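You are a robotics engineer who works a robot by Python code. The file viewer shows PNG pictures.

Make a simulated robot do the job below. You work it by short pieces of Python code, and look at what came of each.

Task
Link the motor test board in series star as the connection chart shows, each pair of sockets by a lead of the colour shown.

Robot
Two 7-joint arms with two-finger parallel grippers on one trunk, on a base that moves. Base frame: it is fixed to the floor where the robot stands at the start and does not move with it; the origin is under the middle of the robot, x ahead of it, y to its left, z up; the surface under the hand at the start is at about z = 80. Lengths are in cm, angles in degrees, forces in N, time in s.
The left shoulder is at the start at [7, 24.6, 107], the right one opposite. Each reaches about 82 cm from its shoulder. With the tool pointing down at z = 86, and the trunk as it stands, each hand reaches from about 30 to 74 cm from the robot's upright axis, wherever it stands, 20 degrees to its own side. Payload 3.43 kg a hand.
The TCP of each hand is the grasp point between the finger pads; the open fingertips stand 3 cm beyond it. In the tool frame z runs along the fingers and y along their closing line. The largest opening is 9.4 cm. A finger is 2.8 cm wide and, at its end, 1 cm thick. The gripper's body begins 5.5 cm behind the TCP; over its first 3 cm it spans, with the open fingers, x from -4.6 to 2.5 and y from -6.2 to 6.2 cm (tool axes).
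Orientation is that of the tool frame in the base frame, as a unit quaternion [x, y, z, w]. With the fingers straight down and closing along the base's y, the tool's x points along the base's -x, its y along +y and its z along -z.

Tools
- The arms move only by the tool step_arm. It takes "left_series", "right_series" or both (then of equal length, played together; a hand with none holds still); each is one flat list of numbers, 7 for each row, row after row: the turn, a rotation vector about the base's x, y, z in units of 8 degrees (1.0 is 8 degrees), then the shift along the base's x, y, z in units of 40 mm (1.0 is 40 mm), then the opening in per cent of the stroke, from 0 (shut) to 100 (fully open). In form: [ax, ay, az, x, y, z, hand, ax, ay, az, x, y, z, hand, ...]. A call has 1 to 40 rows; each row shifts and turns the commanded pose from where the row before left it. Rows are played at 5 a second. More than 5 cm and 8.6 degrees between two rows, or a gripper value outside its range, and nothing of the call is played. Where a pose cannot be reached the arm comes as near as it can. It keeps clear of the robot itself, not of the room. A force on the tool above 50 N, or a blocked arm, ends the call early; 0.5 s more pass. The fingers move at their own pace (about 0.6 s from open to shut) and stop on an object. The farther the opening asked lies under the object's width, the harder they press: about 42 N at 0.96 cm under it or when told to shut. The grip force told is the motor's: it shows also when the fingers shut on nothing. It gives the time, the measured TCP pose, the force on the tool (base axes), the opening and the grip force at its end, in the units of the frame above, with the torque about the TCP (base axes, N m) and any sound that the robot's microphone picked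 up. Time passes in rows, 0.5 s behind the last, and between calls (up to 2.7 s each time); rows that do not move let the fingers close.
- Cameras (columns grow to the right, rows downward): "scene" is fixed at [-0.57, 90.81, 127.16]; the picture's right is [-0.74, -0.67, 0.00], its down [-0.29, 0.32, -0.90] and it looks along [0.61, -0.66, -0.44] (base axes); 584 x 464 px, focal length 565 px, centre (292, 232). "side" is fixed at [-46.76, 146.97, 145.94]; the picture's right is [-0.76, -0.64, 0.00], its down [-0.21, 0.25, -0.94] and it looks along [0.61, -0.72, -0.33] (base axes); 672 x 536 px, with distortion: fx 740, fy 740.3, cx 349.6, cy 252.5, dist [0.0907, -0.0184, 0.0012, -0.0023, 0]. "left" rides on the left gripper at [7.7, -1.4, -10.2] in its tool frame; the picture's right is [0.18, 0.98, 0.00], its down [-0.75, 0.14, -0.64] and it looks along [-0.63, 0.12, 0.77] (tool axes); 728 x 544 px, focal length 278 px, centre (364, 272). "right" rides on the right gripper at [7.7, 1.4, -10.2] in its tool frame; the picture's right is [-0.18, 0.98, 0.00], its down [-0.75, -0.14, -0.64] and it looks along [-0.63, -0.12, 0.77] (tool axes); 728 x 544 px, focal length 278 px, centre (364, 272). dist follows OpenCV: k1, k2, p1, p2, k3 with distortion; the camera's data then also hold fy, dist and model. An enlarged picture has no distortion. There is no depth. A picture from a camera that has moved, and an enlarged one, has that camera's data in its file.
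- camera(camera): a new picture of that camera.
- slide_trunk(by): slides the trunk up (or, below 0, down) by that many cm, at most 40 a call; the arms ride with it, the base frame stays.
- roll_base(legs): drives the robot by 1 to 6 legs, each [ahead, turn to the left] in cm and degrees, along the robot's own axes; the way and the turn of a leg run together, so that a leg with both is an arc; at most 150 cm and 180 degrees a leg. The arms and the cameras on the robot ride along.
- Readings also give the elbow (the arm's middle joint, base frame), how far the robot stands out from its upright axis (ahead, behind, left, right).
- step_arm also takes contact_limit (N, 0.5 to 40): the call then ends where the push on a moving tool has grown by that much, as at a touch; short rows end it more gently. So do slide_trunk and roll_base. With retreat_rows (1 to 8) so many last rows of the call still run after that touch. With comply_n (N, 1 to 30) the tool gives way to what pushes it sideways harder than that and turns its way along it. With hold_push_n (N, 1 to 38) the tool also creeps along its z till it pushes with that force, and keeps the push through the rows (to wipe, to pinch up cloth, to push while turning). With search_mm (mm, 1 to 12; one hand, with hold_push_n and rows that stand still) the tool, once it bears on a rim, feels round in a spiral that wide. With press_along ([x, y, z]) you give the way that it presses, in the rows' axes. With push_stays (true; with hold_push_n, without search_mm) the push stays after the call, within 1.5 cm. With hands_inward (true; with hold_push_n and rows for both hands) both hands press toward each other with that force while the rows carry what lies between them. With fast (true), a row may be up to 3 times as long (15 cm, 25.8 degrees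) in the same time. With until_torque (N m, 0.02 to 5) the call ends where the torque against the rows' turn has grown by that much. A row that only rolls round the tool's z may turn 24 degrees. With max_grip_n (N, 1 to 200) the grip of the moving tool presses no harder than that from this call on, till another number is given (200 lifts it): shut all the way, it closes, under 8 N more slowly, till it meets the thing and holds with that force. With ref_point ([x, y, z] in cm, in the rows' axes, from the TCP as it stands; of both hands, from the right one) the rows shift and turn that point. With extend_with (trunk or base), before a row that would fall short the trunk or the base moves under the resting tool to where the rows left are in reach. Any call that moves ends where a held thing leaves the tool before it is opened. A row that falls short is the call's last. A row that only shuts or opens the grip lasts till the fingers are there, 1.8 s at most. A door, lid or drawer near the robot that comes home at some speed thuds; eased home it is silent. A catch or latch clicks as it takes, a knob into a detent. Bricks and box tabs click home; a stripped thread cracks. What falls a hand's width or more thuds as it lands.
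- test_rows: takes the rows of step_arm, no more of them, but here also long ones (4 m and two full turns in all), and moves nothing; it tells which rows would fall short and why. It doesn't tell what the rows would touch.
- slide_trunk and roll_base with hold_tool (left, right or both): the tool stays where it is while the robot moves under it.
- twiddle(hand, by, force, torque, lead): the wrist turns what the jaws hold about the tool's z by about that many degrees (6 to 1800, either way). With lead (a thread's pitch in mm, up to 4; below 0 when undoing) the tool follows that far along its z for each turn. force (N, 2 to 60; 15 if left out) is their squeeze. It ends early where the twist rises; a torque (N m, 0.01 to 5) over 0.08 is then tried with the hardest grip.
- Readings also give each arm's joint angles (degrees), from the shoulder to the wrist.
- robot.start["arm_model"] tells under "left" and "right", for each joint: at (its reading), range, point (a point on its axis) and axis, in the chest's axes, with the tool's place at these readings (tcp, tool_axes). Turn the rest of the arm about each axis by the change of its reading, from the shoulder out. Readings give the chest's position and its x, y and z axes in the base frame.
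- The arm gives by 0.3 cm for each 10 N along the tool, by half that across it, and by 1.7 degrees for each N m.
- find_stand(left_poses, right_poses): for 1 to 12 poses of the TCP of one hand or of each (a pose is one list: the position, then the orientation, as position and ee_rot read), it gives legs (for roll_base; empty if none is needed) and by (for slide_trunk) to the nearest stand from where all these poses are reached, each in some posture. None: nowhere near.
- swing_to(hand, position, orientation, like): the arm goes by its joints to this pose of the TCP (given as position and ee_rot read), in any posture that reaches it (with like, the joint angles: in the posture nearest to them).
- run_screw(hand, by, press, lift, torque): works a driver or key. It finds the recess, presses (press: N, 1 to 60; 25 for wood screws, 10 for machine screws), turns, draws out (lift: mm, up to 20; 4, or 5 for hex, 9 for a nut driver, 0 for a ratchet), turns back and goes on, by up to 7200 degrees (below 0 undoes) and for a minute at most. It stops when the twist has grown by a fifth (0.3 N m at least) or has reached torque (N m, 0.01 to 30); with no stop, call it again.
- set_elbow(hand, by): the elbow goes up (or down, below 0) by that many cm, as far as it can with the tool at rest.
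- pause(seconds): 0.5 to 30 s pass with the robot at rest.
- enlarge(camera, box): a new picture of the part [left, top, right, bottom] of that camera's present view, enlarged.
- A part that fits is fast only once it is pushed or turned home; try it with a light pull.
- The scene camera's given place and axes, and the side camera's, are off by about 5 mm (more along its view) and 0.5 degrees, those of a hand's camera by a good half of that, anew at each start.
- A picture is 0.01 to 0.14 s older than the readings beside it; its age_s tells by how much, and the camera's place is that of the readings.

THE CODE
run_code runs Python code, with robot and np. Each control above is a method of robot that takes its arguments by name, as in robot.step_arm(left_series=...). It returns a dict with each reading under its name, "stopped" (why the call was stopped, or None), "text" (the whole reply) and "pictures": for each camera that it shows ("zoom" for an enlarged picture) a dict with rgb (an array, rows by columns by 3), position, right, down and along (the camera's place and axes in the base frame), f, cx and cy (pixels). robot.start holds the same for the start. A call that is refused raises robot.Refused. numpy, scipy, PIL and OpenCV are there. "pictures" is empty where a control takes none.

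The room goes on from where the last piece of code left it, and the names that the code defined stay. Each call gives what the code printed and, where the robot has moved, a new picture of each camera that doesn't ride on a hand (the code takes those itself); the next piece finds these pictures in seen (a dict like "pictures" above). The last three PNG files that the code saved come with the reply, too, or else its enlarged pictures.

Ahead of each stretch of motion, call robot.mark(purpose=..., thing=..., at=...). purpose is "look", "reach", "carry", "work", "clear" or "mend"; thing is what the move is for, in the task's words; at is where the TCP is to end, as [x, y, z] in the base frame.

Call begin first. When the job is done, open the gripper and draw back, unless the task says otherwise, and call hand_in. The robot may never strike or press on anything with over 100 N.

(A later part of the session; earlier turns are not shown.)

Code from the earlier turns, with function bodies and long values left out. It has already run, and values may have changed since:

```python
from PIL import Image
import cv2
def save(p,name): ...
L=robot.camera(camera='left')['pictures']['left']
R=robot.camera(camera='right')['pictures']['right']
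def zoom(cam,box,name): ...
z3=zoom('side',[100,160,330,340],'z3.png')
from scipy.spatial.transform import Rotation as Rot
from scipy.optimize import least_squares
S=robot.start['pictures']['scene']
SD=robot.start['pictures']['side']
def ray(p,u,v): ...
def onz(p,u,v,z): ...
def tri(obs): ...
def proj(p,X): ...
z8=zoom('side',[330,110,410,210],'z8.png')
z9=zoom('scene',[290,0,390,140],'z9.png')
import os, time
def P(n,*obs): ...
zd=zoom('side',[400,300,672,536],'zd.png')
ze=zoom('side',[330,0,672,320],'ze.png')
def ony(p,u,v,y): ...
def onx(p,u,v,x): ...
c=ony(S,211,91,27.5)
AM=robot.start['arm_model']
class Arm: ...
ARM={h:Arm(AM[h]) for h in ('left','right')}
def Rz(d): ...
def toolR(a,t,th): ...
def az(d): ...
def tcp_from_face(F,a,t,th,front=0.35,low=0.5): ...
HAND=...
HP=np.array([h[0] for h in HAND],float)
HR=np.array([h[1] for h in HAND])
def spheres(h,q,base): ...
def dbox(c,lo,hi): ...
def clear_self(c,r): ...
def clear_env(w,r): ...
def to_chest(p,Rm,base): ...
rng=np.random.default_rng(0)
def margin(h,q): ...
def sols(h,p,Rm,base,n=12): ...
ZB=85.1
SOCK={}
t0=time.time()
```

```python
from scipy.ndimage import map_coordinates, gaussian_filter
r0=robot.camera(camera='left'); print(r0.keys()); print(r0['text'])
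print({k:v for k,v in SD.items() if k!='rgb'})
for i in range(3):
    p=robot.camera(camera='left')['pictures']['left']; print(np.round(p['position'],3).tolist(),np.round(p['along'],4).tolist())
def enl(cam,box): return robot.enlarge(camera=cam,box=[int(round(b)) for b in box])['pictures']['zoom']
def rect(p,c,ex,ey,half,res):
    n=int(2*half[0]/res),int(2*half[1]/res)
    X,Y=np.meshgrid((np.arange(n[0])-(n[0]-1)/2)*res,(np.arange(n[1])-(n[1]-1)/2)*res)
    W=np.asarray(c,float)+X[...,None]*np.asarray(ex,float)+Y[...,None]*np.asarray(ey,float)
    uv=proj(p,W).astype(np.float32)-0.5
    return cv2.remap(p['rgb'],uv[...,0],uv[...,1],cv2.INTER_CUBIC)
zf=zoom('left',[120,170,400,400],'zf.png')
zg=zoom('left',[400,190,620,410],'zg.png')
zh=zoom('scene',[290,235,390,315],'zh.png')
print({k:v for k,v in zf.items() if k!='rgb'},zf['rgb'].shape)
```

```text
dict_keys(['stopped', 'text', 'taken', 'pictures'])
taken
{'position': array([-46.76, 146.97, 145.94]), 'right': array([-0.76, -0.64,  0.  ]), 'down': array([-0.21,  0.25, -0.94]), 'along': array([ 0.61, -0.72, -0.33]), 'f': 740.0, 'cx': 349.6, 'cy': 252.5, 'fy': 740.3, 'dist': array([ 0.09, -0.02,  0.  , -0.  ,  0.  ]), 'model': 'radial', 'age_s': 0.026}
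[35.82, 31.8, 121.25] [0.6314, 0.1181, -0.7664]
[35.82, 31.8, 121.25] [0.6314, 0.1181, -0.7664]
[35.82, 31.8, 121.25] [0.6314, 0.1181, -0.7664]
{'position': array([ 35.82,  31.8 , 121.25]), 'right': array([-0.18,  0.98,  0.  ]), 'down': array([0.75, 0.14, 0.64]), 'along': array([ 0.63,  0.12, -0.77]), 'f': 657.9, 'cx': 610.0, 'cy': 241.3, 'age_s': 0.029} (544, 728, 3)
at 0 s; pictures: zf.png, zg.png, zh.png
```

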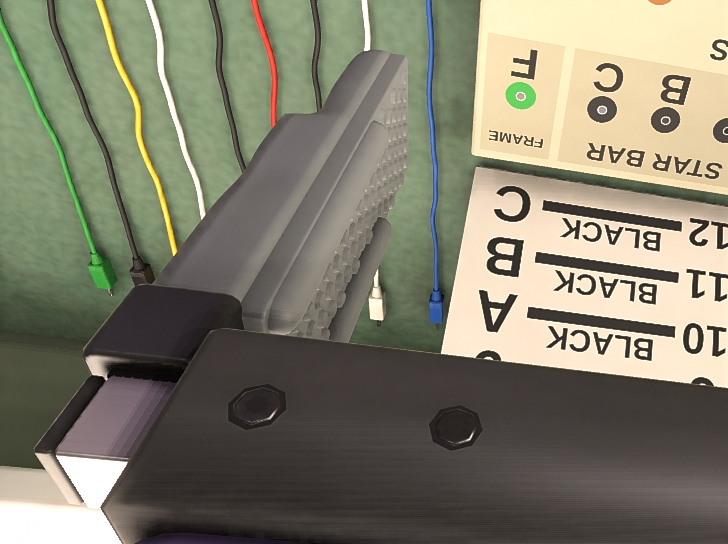

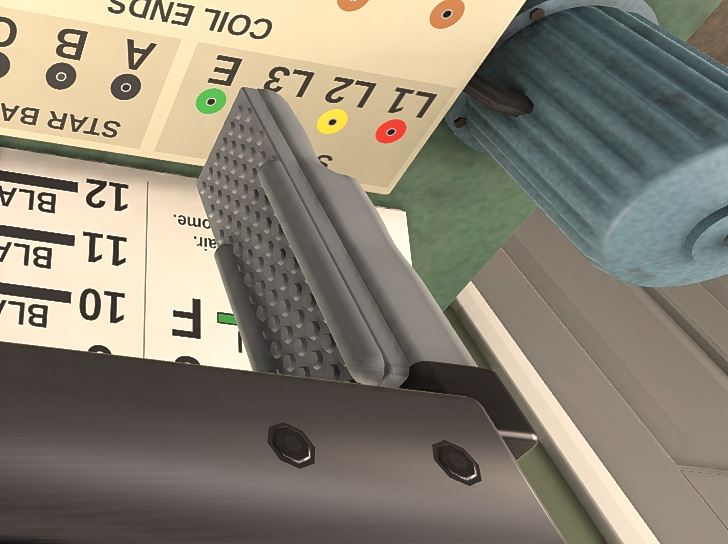

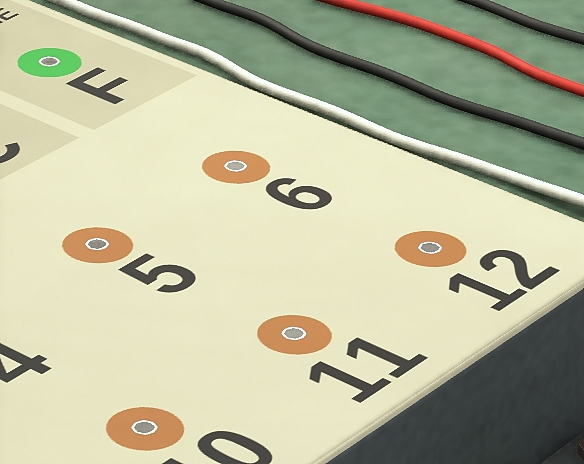

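```python
OBS=[]  # (cam, view, point, xn, yn, sigma)
VIEW={} # view -> dict(cam, pos, R (cols right,down,along), tool poses)
CAL={c:np.zeros(6) for c in ('left','right','scene','side')}
def camR(p):
    M=np.stack([p['right'],p['down'],p['along']],1).astype(float);u,_,vt=np.linalg.svd(M);return u@vt
def fix(p,cam):
    q=dict(p);M=camR(p);d=CAL[cam]
    q['position']=np.array(p['position'],float)+M@d[:3];M=M@Rot.from_rotvec(np.radians(d[3:])).as_matrix()
    q['right'],q['down'],q['along']=M.T;q['raw']=p;q['cam']=cam;return q
NAT={'left':(728,544),'right':(728,544),'scene':(584,464),'side':(672,536)}
def shot(cam): return fix(robot.camera(camera=cam)['pictures'][cam],cam)
def zoom_at(full,X,half_cm,maxz=6):
    cam=full['cam'];W,H=NAT[cam];uv=proj(full,X);d=(np.asarray(X)-full['position'])@full['along']
    xn=np.linalg.norm((uv-[full['cx'],full['cy']])/full['f'])
    hw=max(full['f']*half_cm/d*np.sqrt(1+xn**2),H/2/maxz);hh=min(hw,H/2);hw=hh*W/H
    u=np.clip(uv[0],hw,W-hw);v=np.clip(uv[1],hh,H-hh)
    return fix(enl(cam,[u-hw,v-hh,u+hw,v+hh]),cam)
def sample(p,W,blur=0):
    uv=proj(p,W).astype(np.float32)-0.5;sh=uv.shape[:-1];uv=uv.reshape(sh[0],-1,2)
    im=p['rgb'].astype(np.float32)
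    if blur: im=cv2.GaussianBlur(im,(0,0),blur)
    return cv2.remap(im,uv[...,0],uv[...,1],cv2.INTER_LINEAR,borderValue=(np.nan,)*3).reshape(*sh,3)
RD=0.93
def find_socket(p,c,search=1.2):
    c=np.array(c,float);an=np.linspace(0,2*np.pi,48,endpoint=False);U=np.stack([np.cos(an),np.sin(an),0*an],1)
    g=np.arange(-search,search+1e-6,0.08);G=np.stack(list(np.meshgrid(g,g))+[np.zeros((len(g),len(g)))],-1).reshape(-1,1,3)
    a=sample(p,c+G+U*RD*0.78,1);b=sample(p,c+G+U*RD*1.2,1)
    d=a-b;sc_=np.nan_to_num(np.linalg.norm(np.median(d,1),axis=1)-np.median(np.linalg.norm(d-np.median(d,1)[:,None],axis=2),1)+np.linalg.norm(d.mean(1),axis=1))
    c=c+G[sc_.argmax(),0]
    for it in range(2):
        rr=np.arange(RD-0.25,RD+0.25,0.01);v=sample(p,c+U[:,None]*rr[None,:,None],1)
        gr=gaussian_filter(np.nan_to_num(np.linalg.norm(np.gradient(v,axis=1),axis=2)),(0,3));re=rr[gr.argmax(1)]
        Q=c[:2]+U[:,:2]*re[:,None]
        f=least_squares(lambda x:np.linalg.norm(Q-x[:2],axis=1)-x[2],np.r_[c[:2],RD],loss='cauchy',f_scale=0.025)
        c[:2]=f.x[:2]
    return c,f.x[2],float(np.mean(np.abs(f.fun)<0.04))
def add_view(name,full,st):
    raw=full['raw'];VIEW[name]=dict(cam=full['cam'],pos=np.array(raw['position'],float),R=camR(raw),tool={h:(np.array(st[h+'_position']),Rot.from_quat(st[h+'_ee_rot']).as_matrix()) for h in('left','right')})
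def add_px(view,p,name,u,v,sig_px=1.0):
    OBS.append((view,name,(u-p['cx'])/p['f'],(v-p['cy'])/p['f'],max(sig_px/p['f'],3e-4)))
def obs_sockets(view,full,keys,search=1.2,verbose=True):
    out={}
    for k in keys:
        uv=proj(full,SOCK[k]);W,H=NAT[full['cam']]
        if not(8<uv[0]<W-8 and 8<uv[1]<H-8) or (SOCK[k]-full['position'])@full['along']<3: continue
        z=zoom_at(full,SOCK[k],2.2);c,r,ok=find_socket(z,SOCK[k],search)
        good=ok>0.7 and abs(r-RD)<0.08
        if good:
            out[k]=c
            if view: add_px(view,z,'S'+k,*proj(z,c),1.0)
        if verbose: print(k,c[:2],round(r,3),round(ok,2),'' if good else 'BAD',end=' | ')
    if verbose: print()
    return out
ST=robot.start
F0={c:shot(c) for c in NAT}
for c in NAT: add_view(c+'0',F0[c],ST)
for c in ('left','scene','side'): o=obs_sockets(c+'0',F0[c],list(SOCK),1.6)
```

```text
6 [45.46 30.87] 0.982 0.4 BAD | 12 [41.1  31.18] 0.909 1.0  | 5 [45.4  36.86] 0.918 0.42 BAD | 11 [41.11 36.78] 0.909 1.0  | 4 [47.52 42.37] 0.909 1.0  | 10 [39.06 41.5 ] 0.858 0.31 BAD | 3 [45.39 48.07] 0.918 0.5 BAD | 9 [38.97 48.22] 0.889 0.35 BAD | 2 [45.4  53.65] 0.934 0.4 BAD | 8 [39.  53.6] 0.913 0.5 BAD | 1 [47.54 59.18] 0.909 1.0  | 7 [41.14 59.18] 0.908 1.0  | F [55.32 29.96] 0.913 1.0  | C [55.32 34.96] 0.91 1.0  | B [55.33 38.96] 0.91 1.0  | A [55.33 42.96] 0.91 1.0  | E [53.21 48.47] 0.94 0.38 BAD | L3 [53.31 52.79] 0.968 0.33 BAD | L2 [55.34 56.36] 0.911 1.0  | L1 [55.35 60.36] 0.912 1.0  | 
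6 [46.19 30.92] 0.895 0.98  | 12 [39.89 30.92] 0.896 1.0  | 5 [46.21 36.45] 0.896 0.92  | 11 [39.92 36.45] 0.896 1.0  | 4 [46.24 41.97] 0.895 0.98  | 10 [39.94 41.98] 0.897 1.0  | 3 [46.26 47.52] 0.891 0.96  | 9 [39.97 47.52] 0.891 0.98  | 2 [46.29 53.05] 0.895 0.94  | 8 [39.99 53.06] 0.897 0.98  | 1 [46.31 58.58] 0.898 0.96  | 7 [40.02 58.59] 0.897 0.96  | F [53.84 29.75] 0.901 0.94  | C [53.87 34.67] 0.895 0.98  | B [53.89 38.61] 0.895 1.0  | A [53.91 42.56] 0.895 0.98  | E [53.93 47.9 ] 0.9 0.94  | L3 [53.95 51.85] 0.891 1.0  | L2 [53.97 55.78] 0.9 1.0  | L1 [53.99 59.74] 0.902 1.0  | 
6 [46.17 30.86] 0.75 0.5 BAD | 12 [41.74 30.83] 0.912 1.0  | 5 [48.1  36.53] 0.91 0.92  | 11 [41.68 36.48] 0.91 1.0  | 4 [48.05 42.15] 0.912 0.98  | 10 [39.62 41.47] 0.762 0.31 BAD | 3 [45.85 47.84] 0.9 0.48 BAD | 9 [39.6  47.81] 0.744 0.65 BAD | 2 [47.95 53.44] 0.91 0.94  | 8 [39.16 53.43] 0.712 0.6 BAD | 1 [47.89 59.08] 0.911 0.96  | 7 [41.46 59.04] 0.911 0.98  | F [56.02 29.71] 0.915 0.94  | C [55.96 34.73] 0.912 1.0  | B [55.92 38.76] 0.91 1.0  | A [55.87 42.81] 0.911 1.0  | E [55.82 48.26] 0.914 0.94  | L3 [55.78 52.28] 0.906 1.0  | L2 [55.74 56.29] 0.916 1.0  | L1 [55.69 60.32] 0.911 0.77  |
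at 0 s; pictures: 087_zoom.png, 088_zoom.png, 089_zoom.png
```

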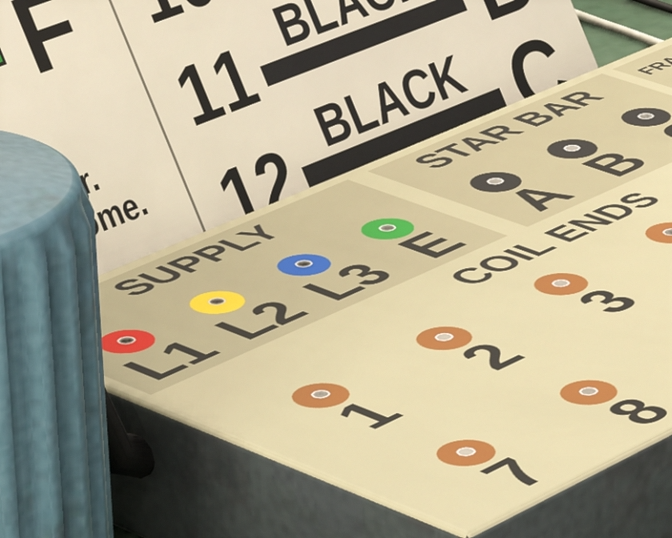

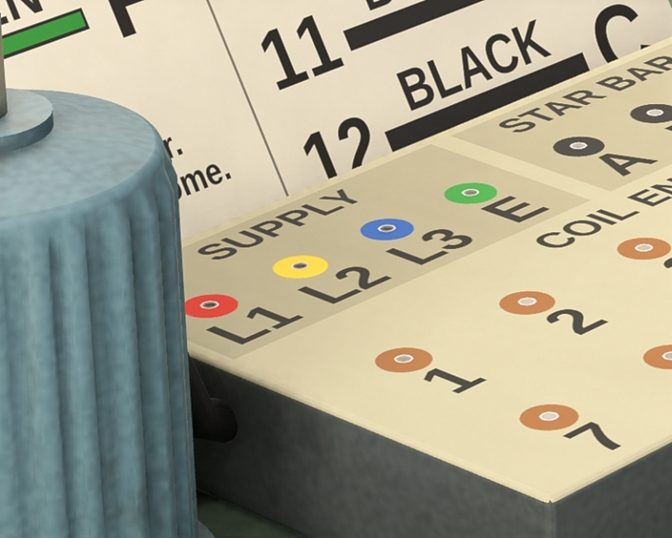

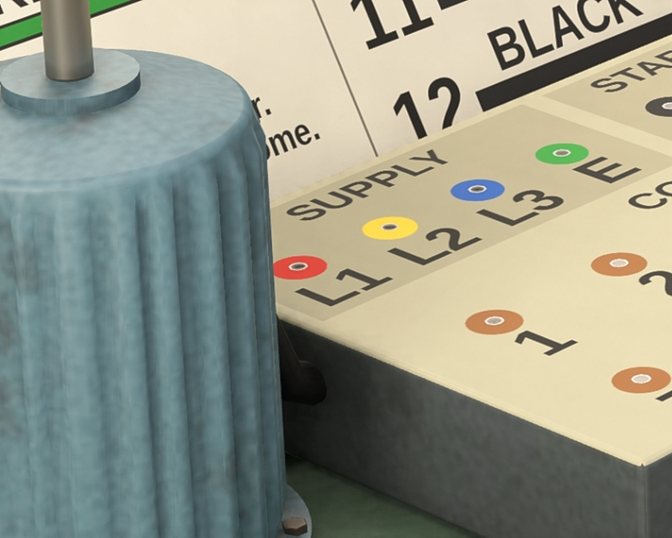

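```python
RD=0.9
def find_socket(p,c,search=1.2):
    c=np.array(c,float);an=np.linspace(0,2*np.pi,48,endpoint=False);U=np.stack([np.cos(an),np.sin(an),0*an],1)
    g=np.arange(-search,search+1e-6,0.07);G=np.stack(list(np.meshgrid(g,g))+[np.zeros((len(g),len(g)))],-1).reshape(-1,1,3)
    a=sample(p,c+G+U*RD*0.78,1);b=sample(p,c+G+U*RD*1.2,1)
    d=np.nan_to_num(a-b);m=np.median(d,1);m/=np.linalg.norm(m,axis=1)[:,None]+1e-6;pr=np.einsum('ijk,ik->ij',d,m)
    sc_=np.percentile(pr,25,axis=1)+0.3*np.percentile(pr,5,axis=1)
    c=c+G[sc_.argmax(),0]
    for it in range(2):
        rr=np.arange(RD-0.2,RD+0.2,0.01);v=sample(p,c+U[:,None]*rr[None,:,None],1)
        gr=gaussian_filter(np.nan_to_num(np.linalg.norm(np.gradient(v,axis=1),axis=2)),(0,3));re=rr[gr.argmax(1)]
        Q=c[:2]+U[:,:2]*re[:,None]
        f=least_squares(lambda x:np.linalg.norm(Q-x[:2],axis=1)-x[2],np.r_[c[:2],RD],loss='cauchy',f_scale=0.025)
        c[:2]=f.x[:2]
    return c,f.x[2],float(np.mean(np.abs(f.fun)<0.04))
OBS.clear()
for c in ('left','scene','side'): o=obs_sockets(c+'0',F0[c],list(SOCK),1.5)
def tool(st,h): return np.array(st[h+'_position'],float),Rot.from_quat(st[h+'_ee_rot']).as_matrix()
def T(st,h,v): p,R_=tool(st,h);return p+np.asarray(v,float)@R_.T
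g1=zoom_at(F0['scene'],T(ST,'left',[1,0,-4]),7);g2=zoom_at(F0['scene'],T(ST,'right',[1,0,-4]),7);g3=zoom_at(F0['side'],T(ST,'left',[1,0,-4]),7);g4=zoom_at(F0['side'],T(ST,'right',[1,0,-4]),7)
def up(p,name,k=2): Image.fromarray(p['rgb']).resize((p['rgb'].shape[1]*k,p['rgb'].shape[0]*k),Image.LANCZOS).save(name)
up(g1,'g1.png');up(g2,'g2.png')
g5=fix(enl('right',[130,200,610,440]),'right');up(g5,'g5.png')
```

```text
6 [47.51 31.17] 0.91 1.0  | 12 [41.1  31.18] 0.91 1.0  | 5 [47.51 36.77] 0.91 1.0  | 11 [41.11 36.78] 0.91 1.0  | 4 [47.52 42.37] 0.909 1.0  | 10 [41.12 42.38] 0.908 1.0  | 3 [47.53 47.98] 0.902 1.0  | 9 [41.13 47.99] 0.902 1.0  | 2 [47.54 53.58] 0.909 1.0  | 8 [41.13 53.59] 0.908 1.0  | 1 [47.54 59.17] 0.909 1.0  | 7 [41.14 59.18] 0.908 1.0  | F [55.32 29.96] 0.913 1.0  | C [55.32 34.96] 0.91 1.0  | B [55.33 38.96] 0.91 1.0  | A [55.33 42.96] 0.91 1.0  | E [55.34 48.37] 0.913 1.0  | L3 [53.68 52.41] 0.938 0.38 BAD | L2 [55.34 56.36] 0.912 1.0  | L1 [55.35 60.36] 0.913 1.0  | 
6 [46.19 30.92] 0.895 1.0  | 12 [39.89 30.92] 0.897 1.0  | 5 [46.21 36.45] 0.897 1.0  | 11 [39.91 36.45] 0.897 1.0  | 4 [46.24 41.97] 0.895 1.0  | 10 [39.94 41.98] 0.897 1.0  | 3 [46.26 47.52] 0.891 1.0  | 9 [39.97 47.52] 0.891 1.0  | 2 [46.29 53.05] 0.895 1.0  | 8 [39.99 53.06] 0.896 1.0  | 1 [46.31 58.58] 0.898 1.0  | 7 [40.02 58.59] 0.898 1.0  | F [53.84 29.75] 0.901 1.0  | C [53.87 34.67] 0.895 1.0  | B [53.89 38.61] 0.895 1.0  | A [53.91 42.56] 0.896 1.0  | E [53.93 47.9 ] 0.9 1.0  | L3 [53.95 51.85] 0.891 1.0  | L2 [53.97 55.78] 0.9 1.0  | L1 [53.99 59.74] 0.902 1.0  | 
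6 [48.17 30.87] 0.912 1.0  | 12 [41.74 30.83] 0.912 1.0  | 5 [48.1  36.53] 0.909 1.0  | 11 [41.68 36.48] 0.911 1.0  | 4 [48.05 42.15] 0.911 1.0  | 10 [41.62 42.12] 0.91 1.0  | 3 [48.  47.8] 0.905 1.0  | 9 [41.58 47.76] 0.904 1.0  | 2 [47.95 53.44] 0.91 1.0  | 8 [41.52 53.41] 0.909 1.0  | 1 [47.89 59.08] 0.912 1.0  | 7 [41.46 59.04] 0.912 1.0  | F [56.02 29.71] 0.915 1.0  | C [55.96 34.73] 0.912 1.0  | B [55.92 38.76] 0.911 1.0  | A [55.87 42.81] 0.91 1.0  | E [55.82 48.26] 0.913 1.0  | L3 [55.78 52.28] 0.905 1.0  | L2 [55.74 56.29] 0.917 1.0  | L1 [55.69 60.32] 0.912 0.79  |
at 0 s; pictures: g1.png, g2.png, g5.png
```

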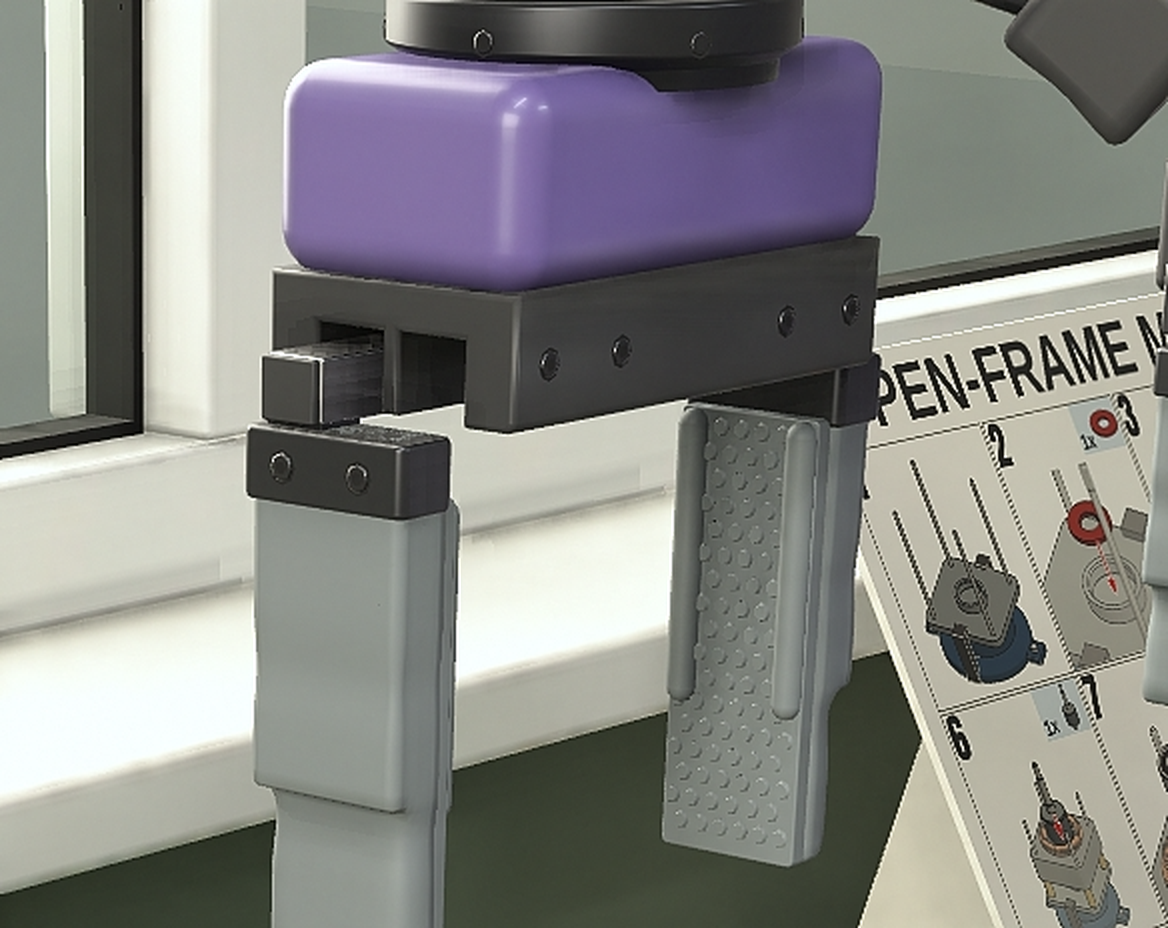

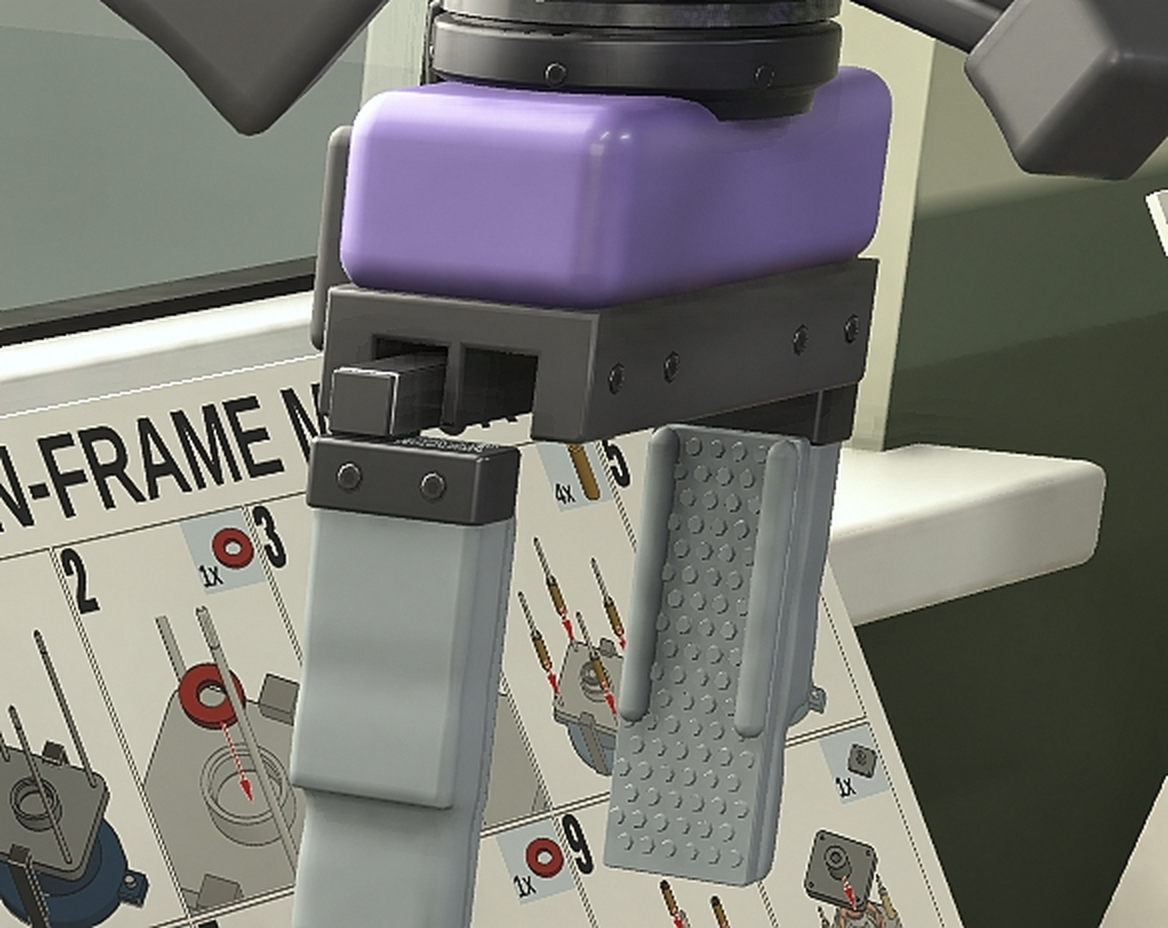

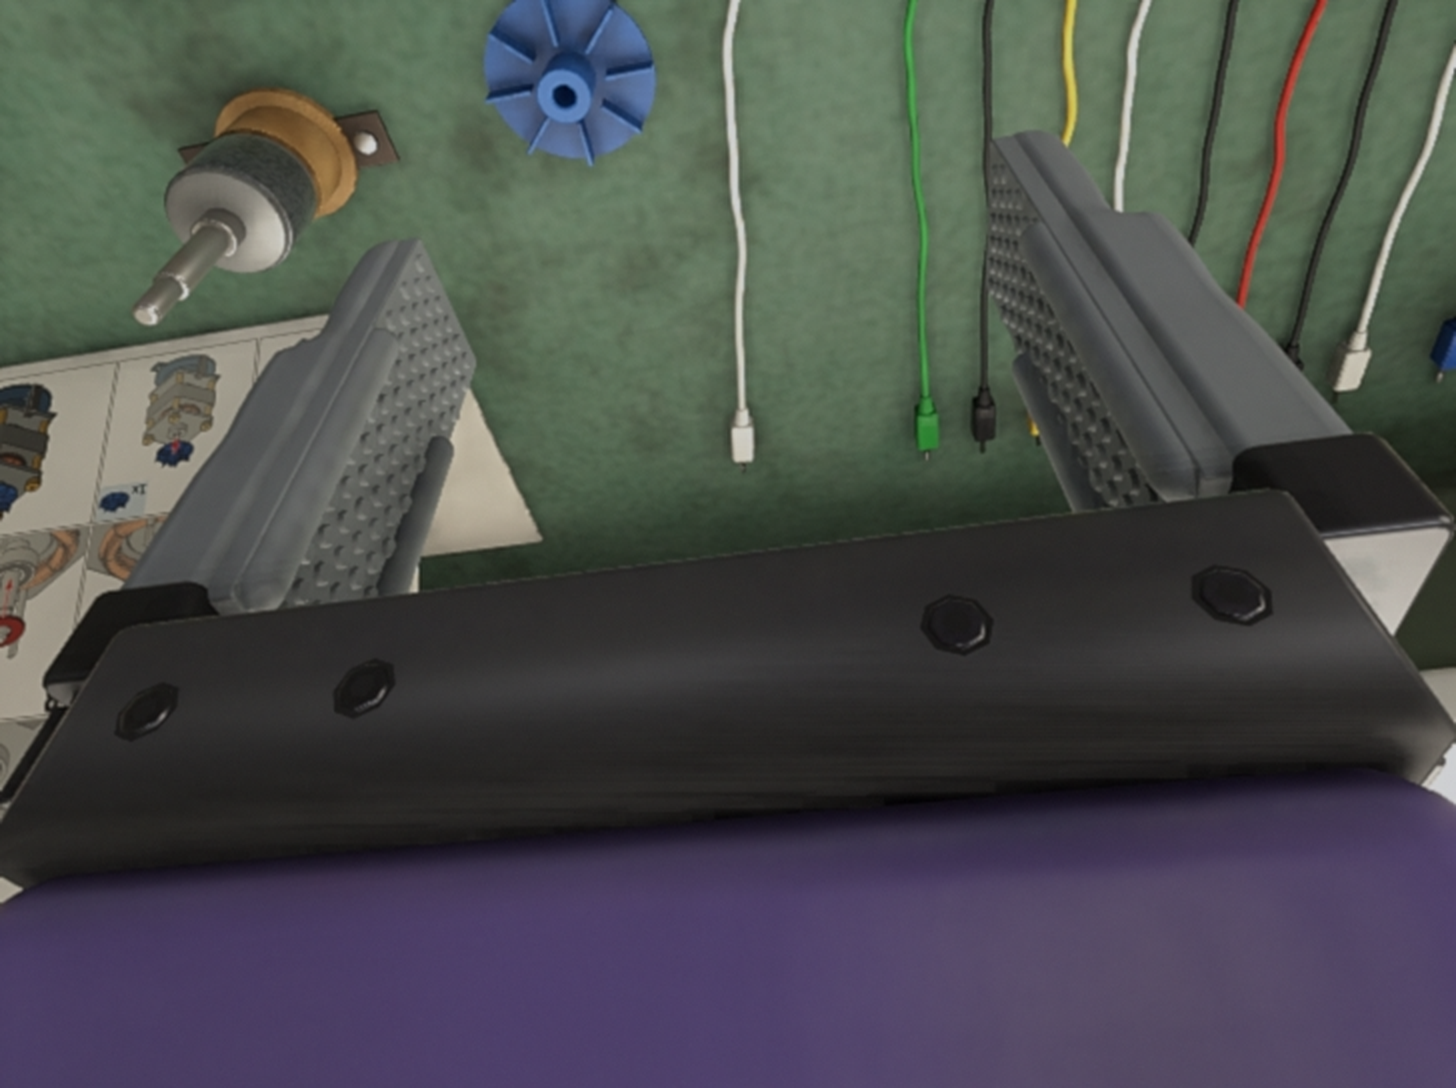

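```python
up(g3,'g3.png');up(g4,'g4.png')
g6=zoom_at(F0['scene'],[49,-19,81],9);up(g6,'g6.png')
```

```text
at 0 s; pictures: g3.png, g4.png, g6.png
```

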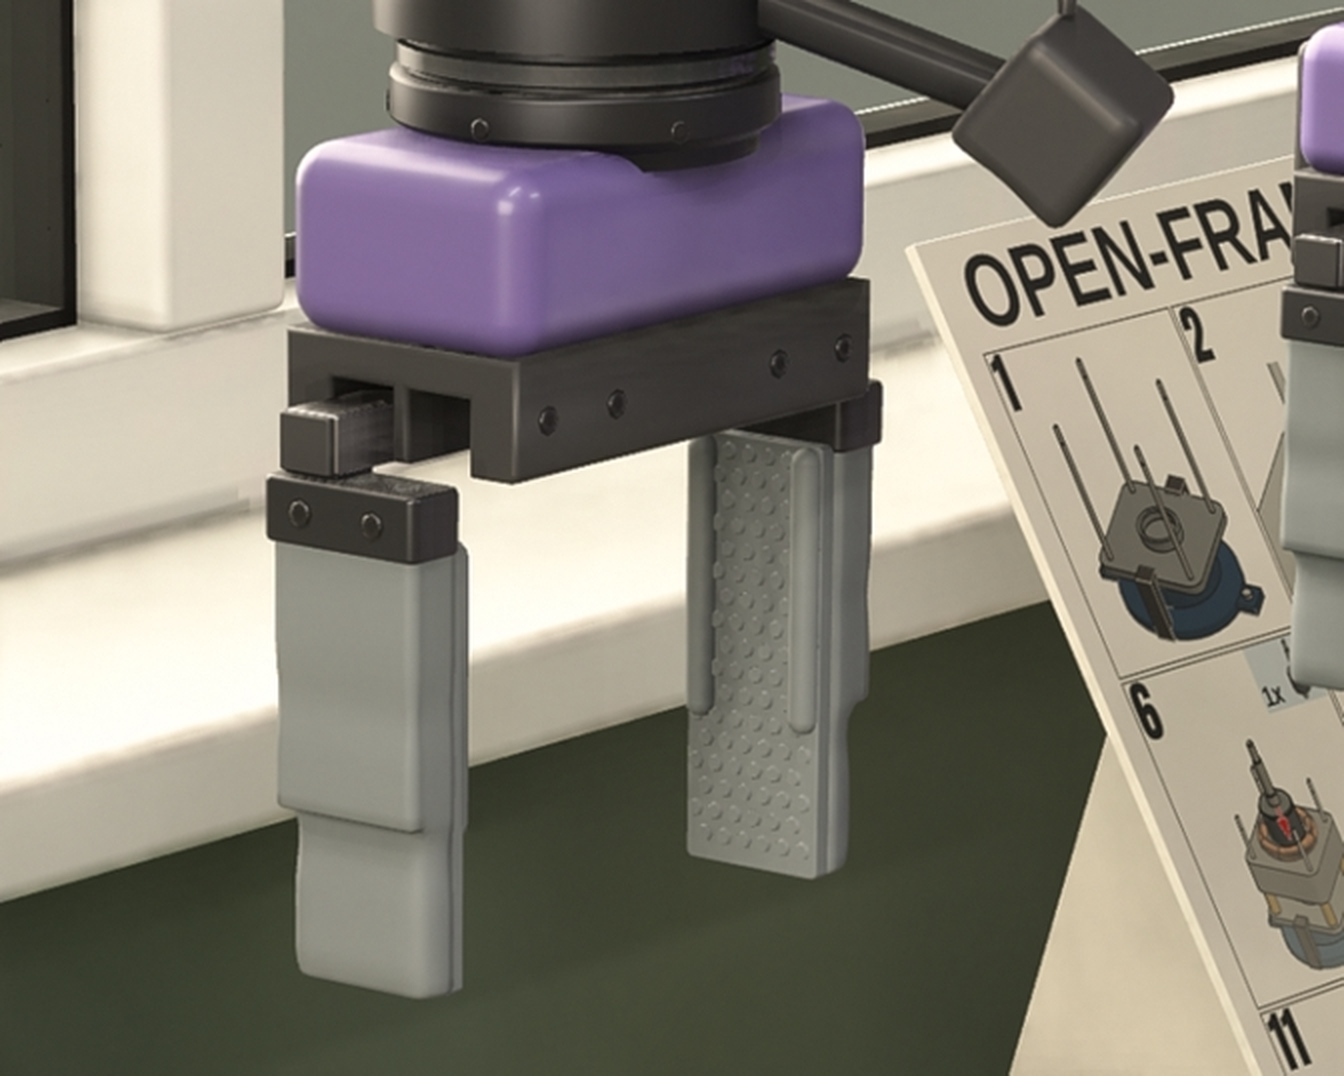

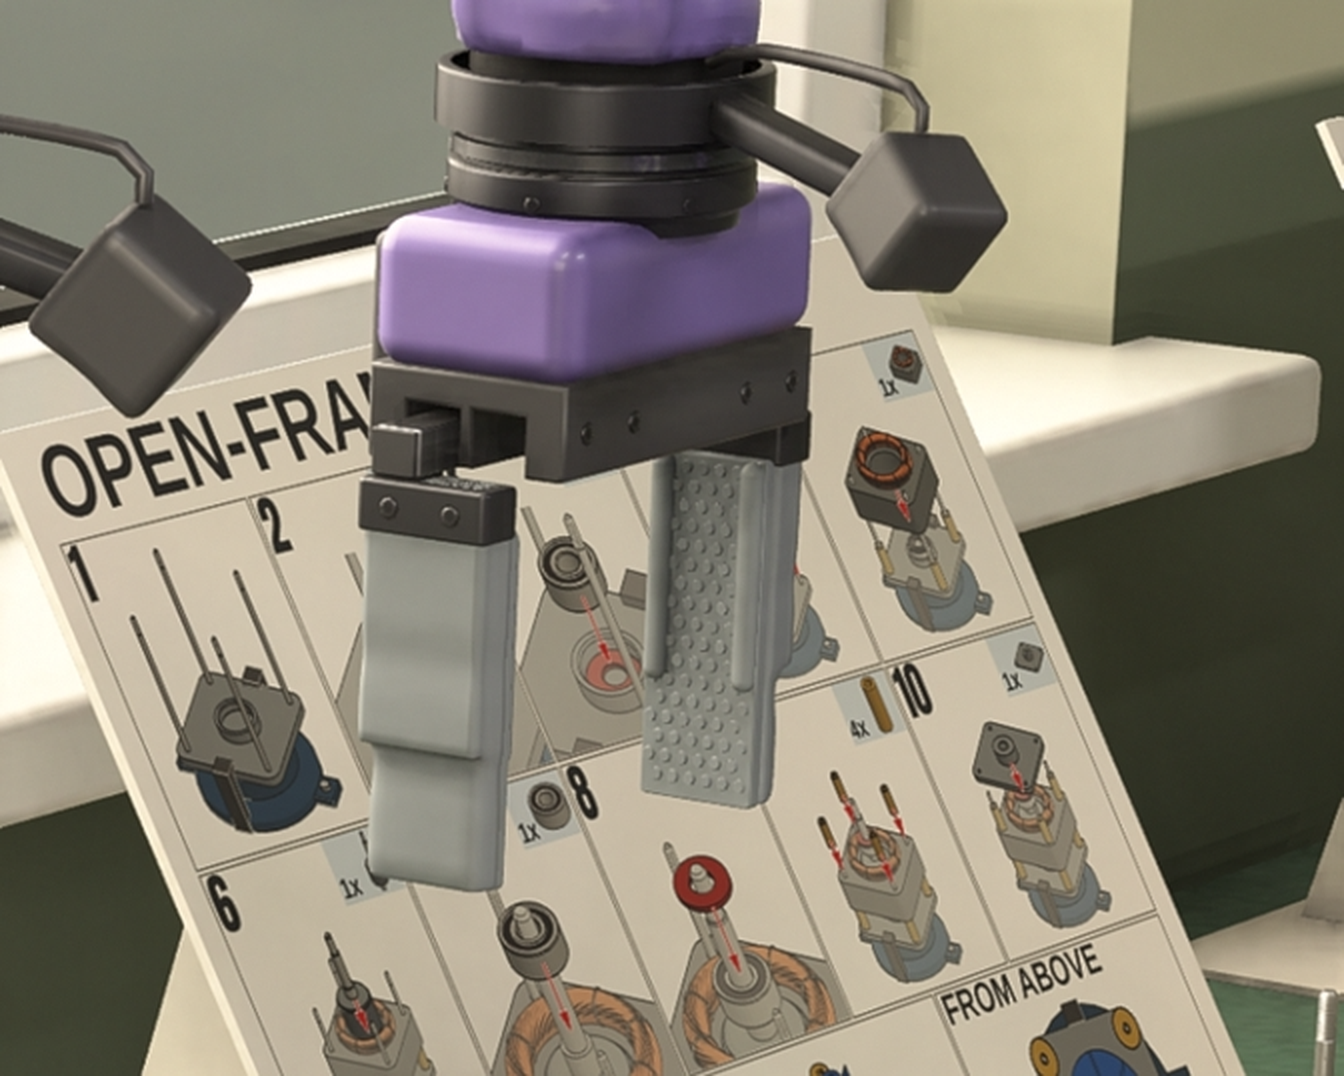

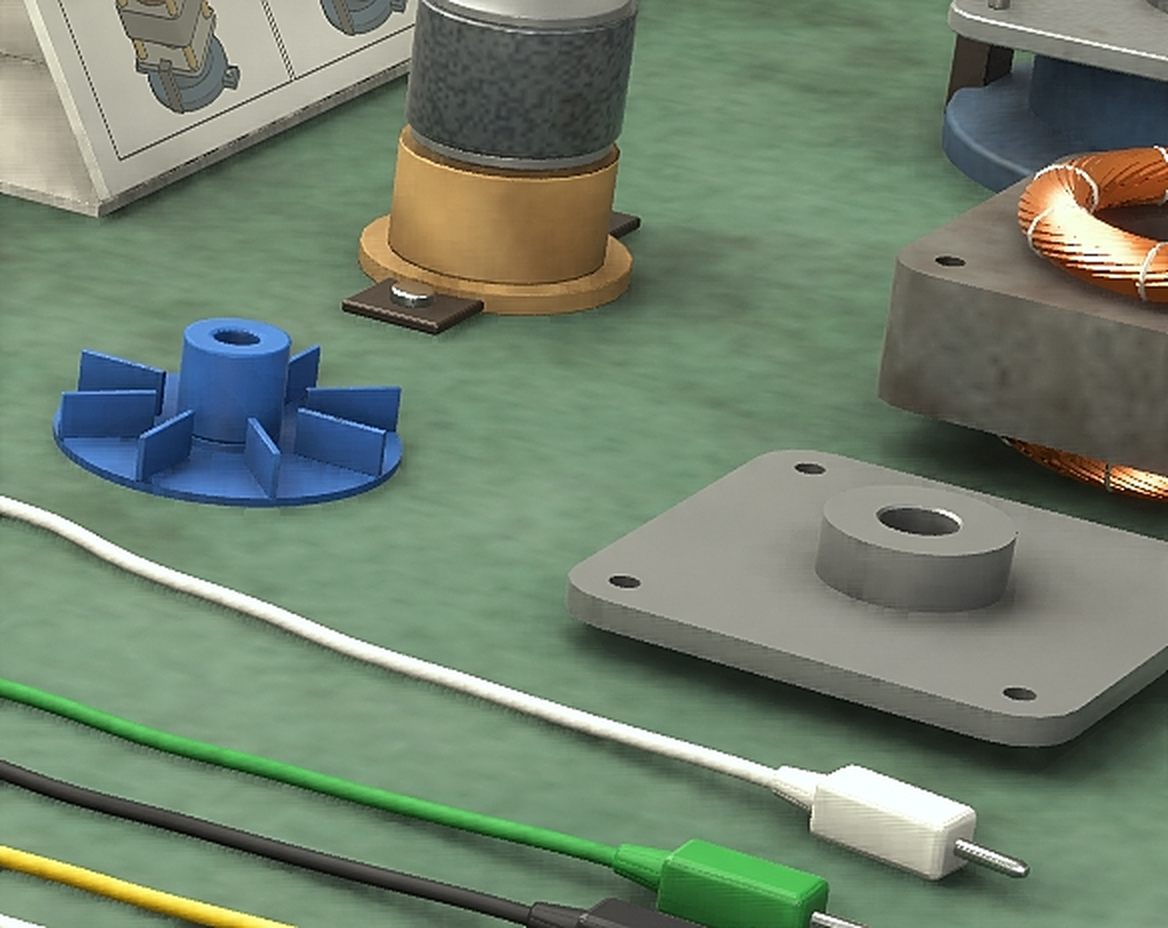

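```python
g7=fix(enl('right',[200,0,470,202]),'right');up(g7,'g7.png')
g8=zoom_at(F0['side'],[49,-19,81],9);up(g8,'g8.png')
g9=fix(enl('left',[0,0,310,232]),'left');up(g9,'g9.png')
```

```text
at 0 s; pictures: g7.png, g8.png, g9.png
```

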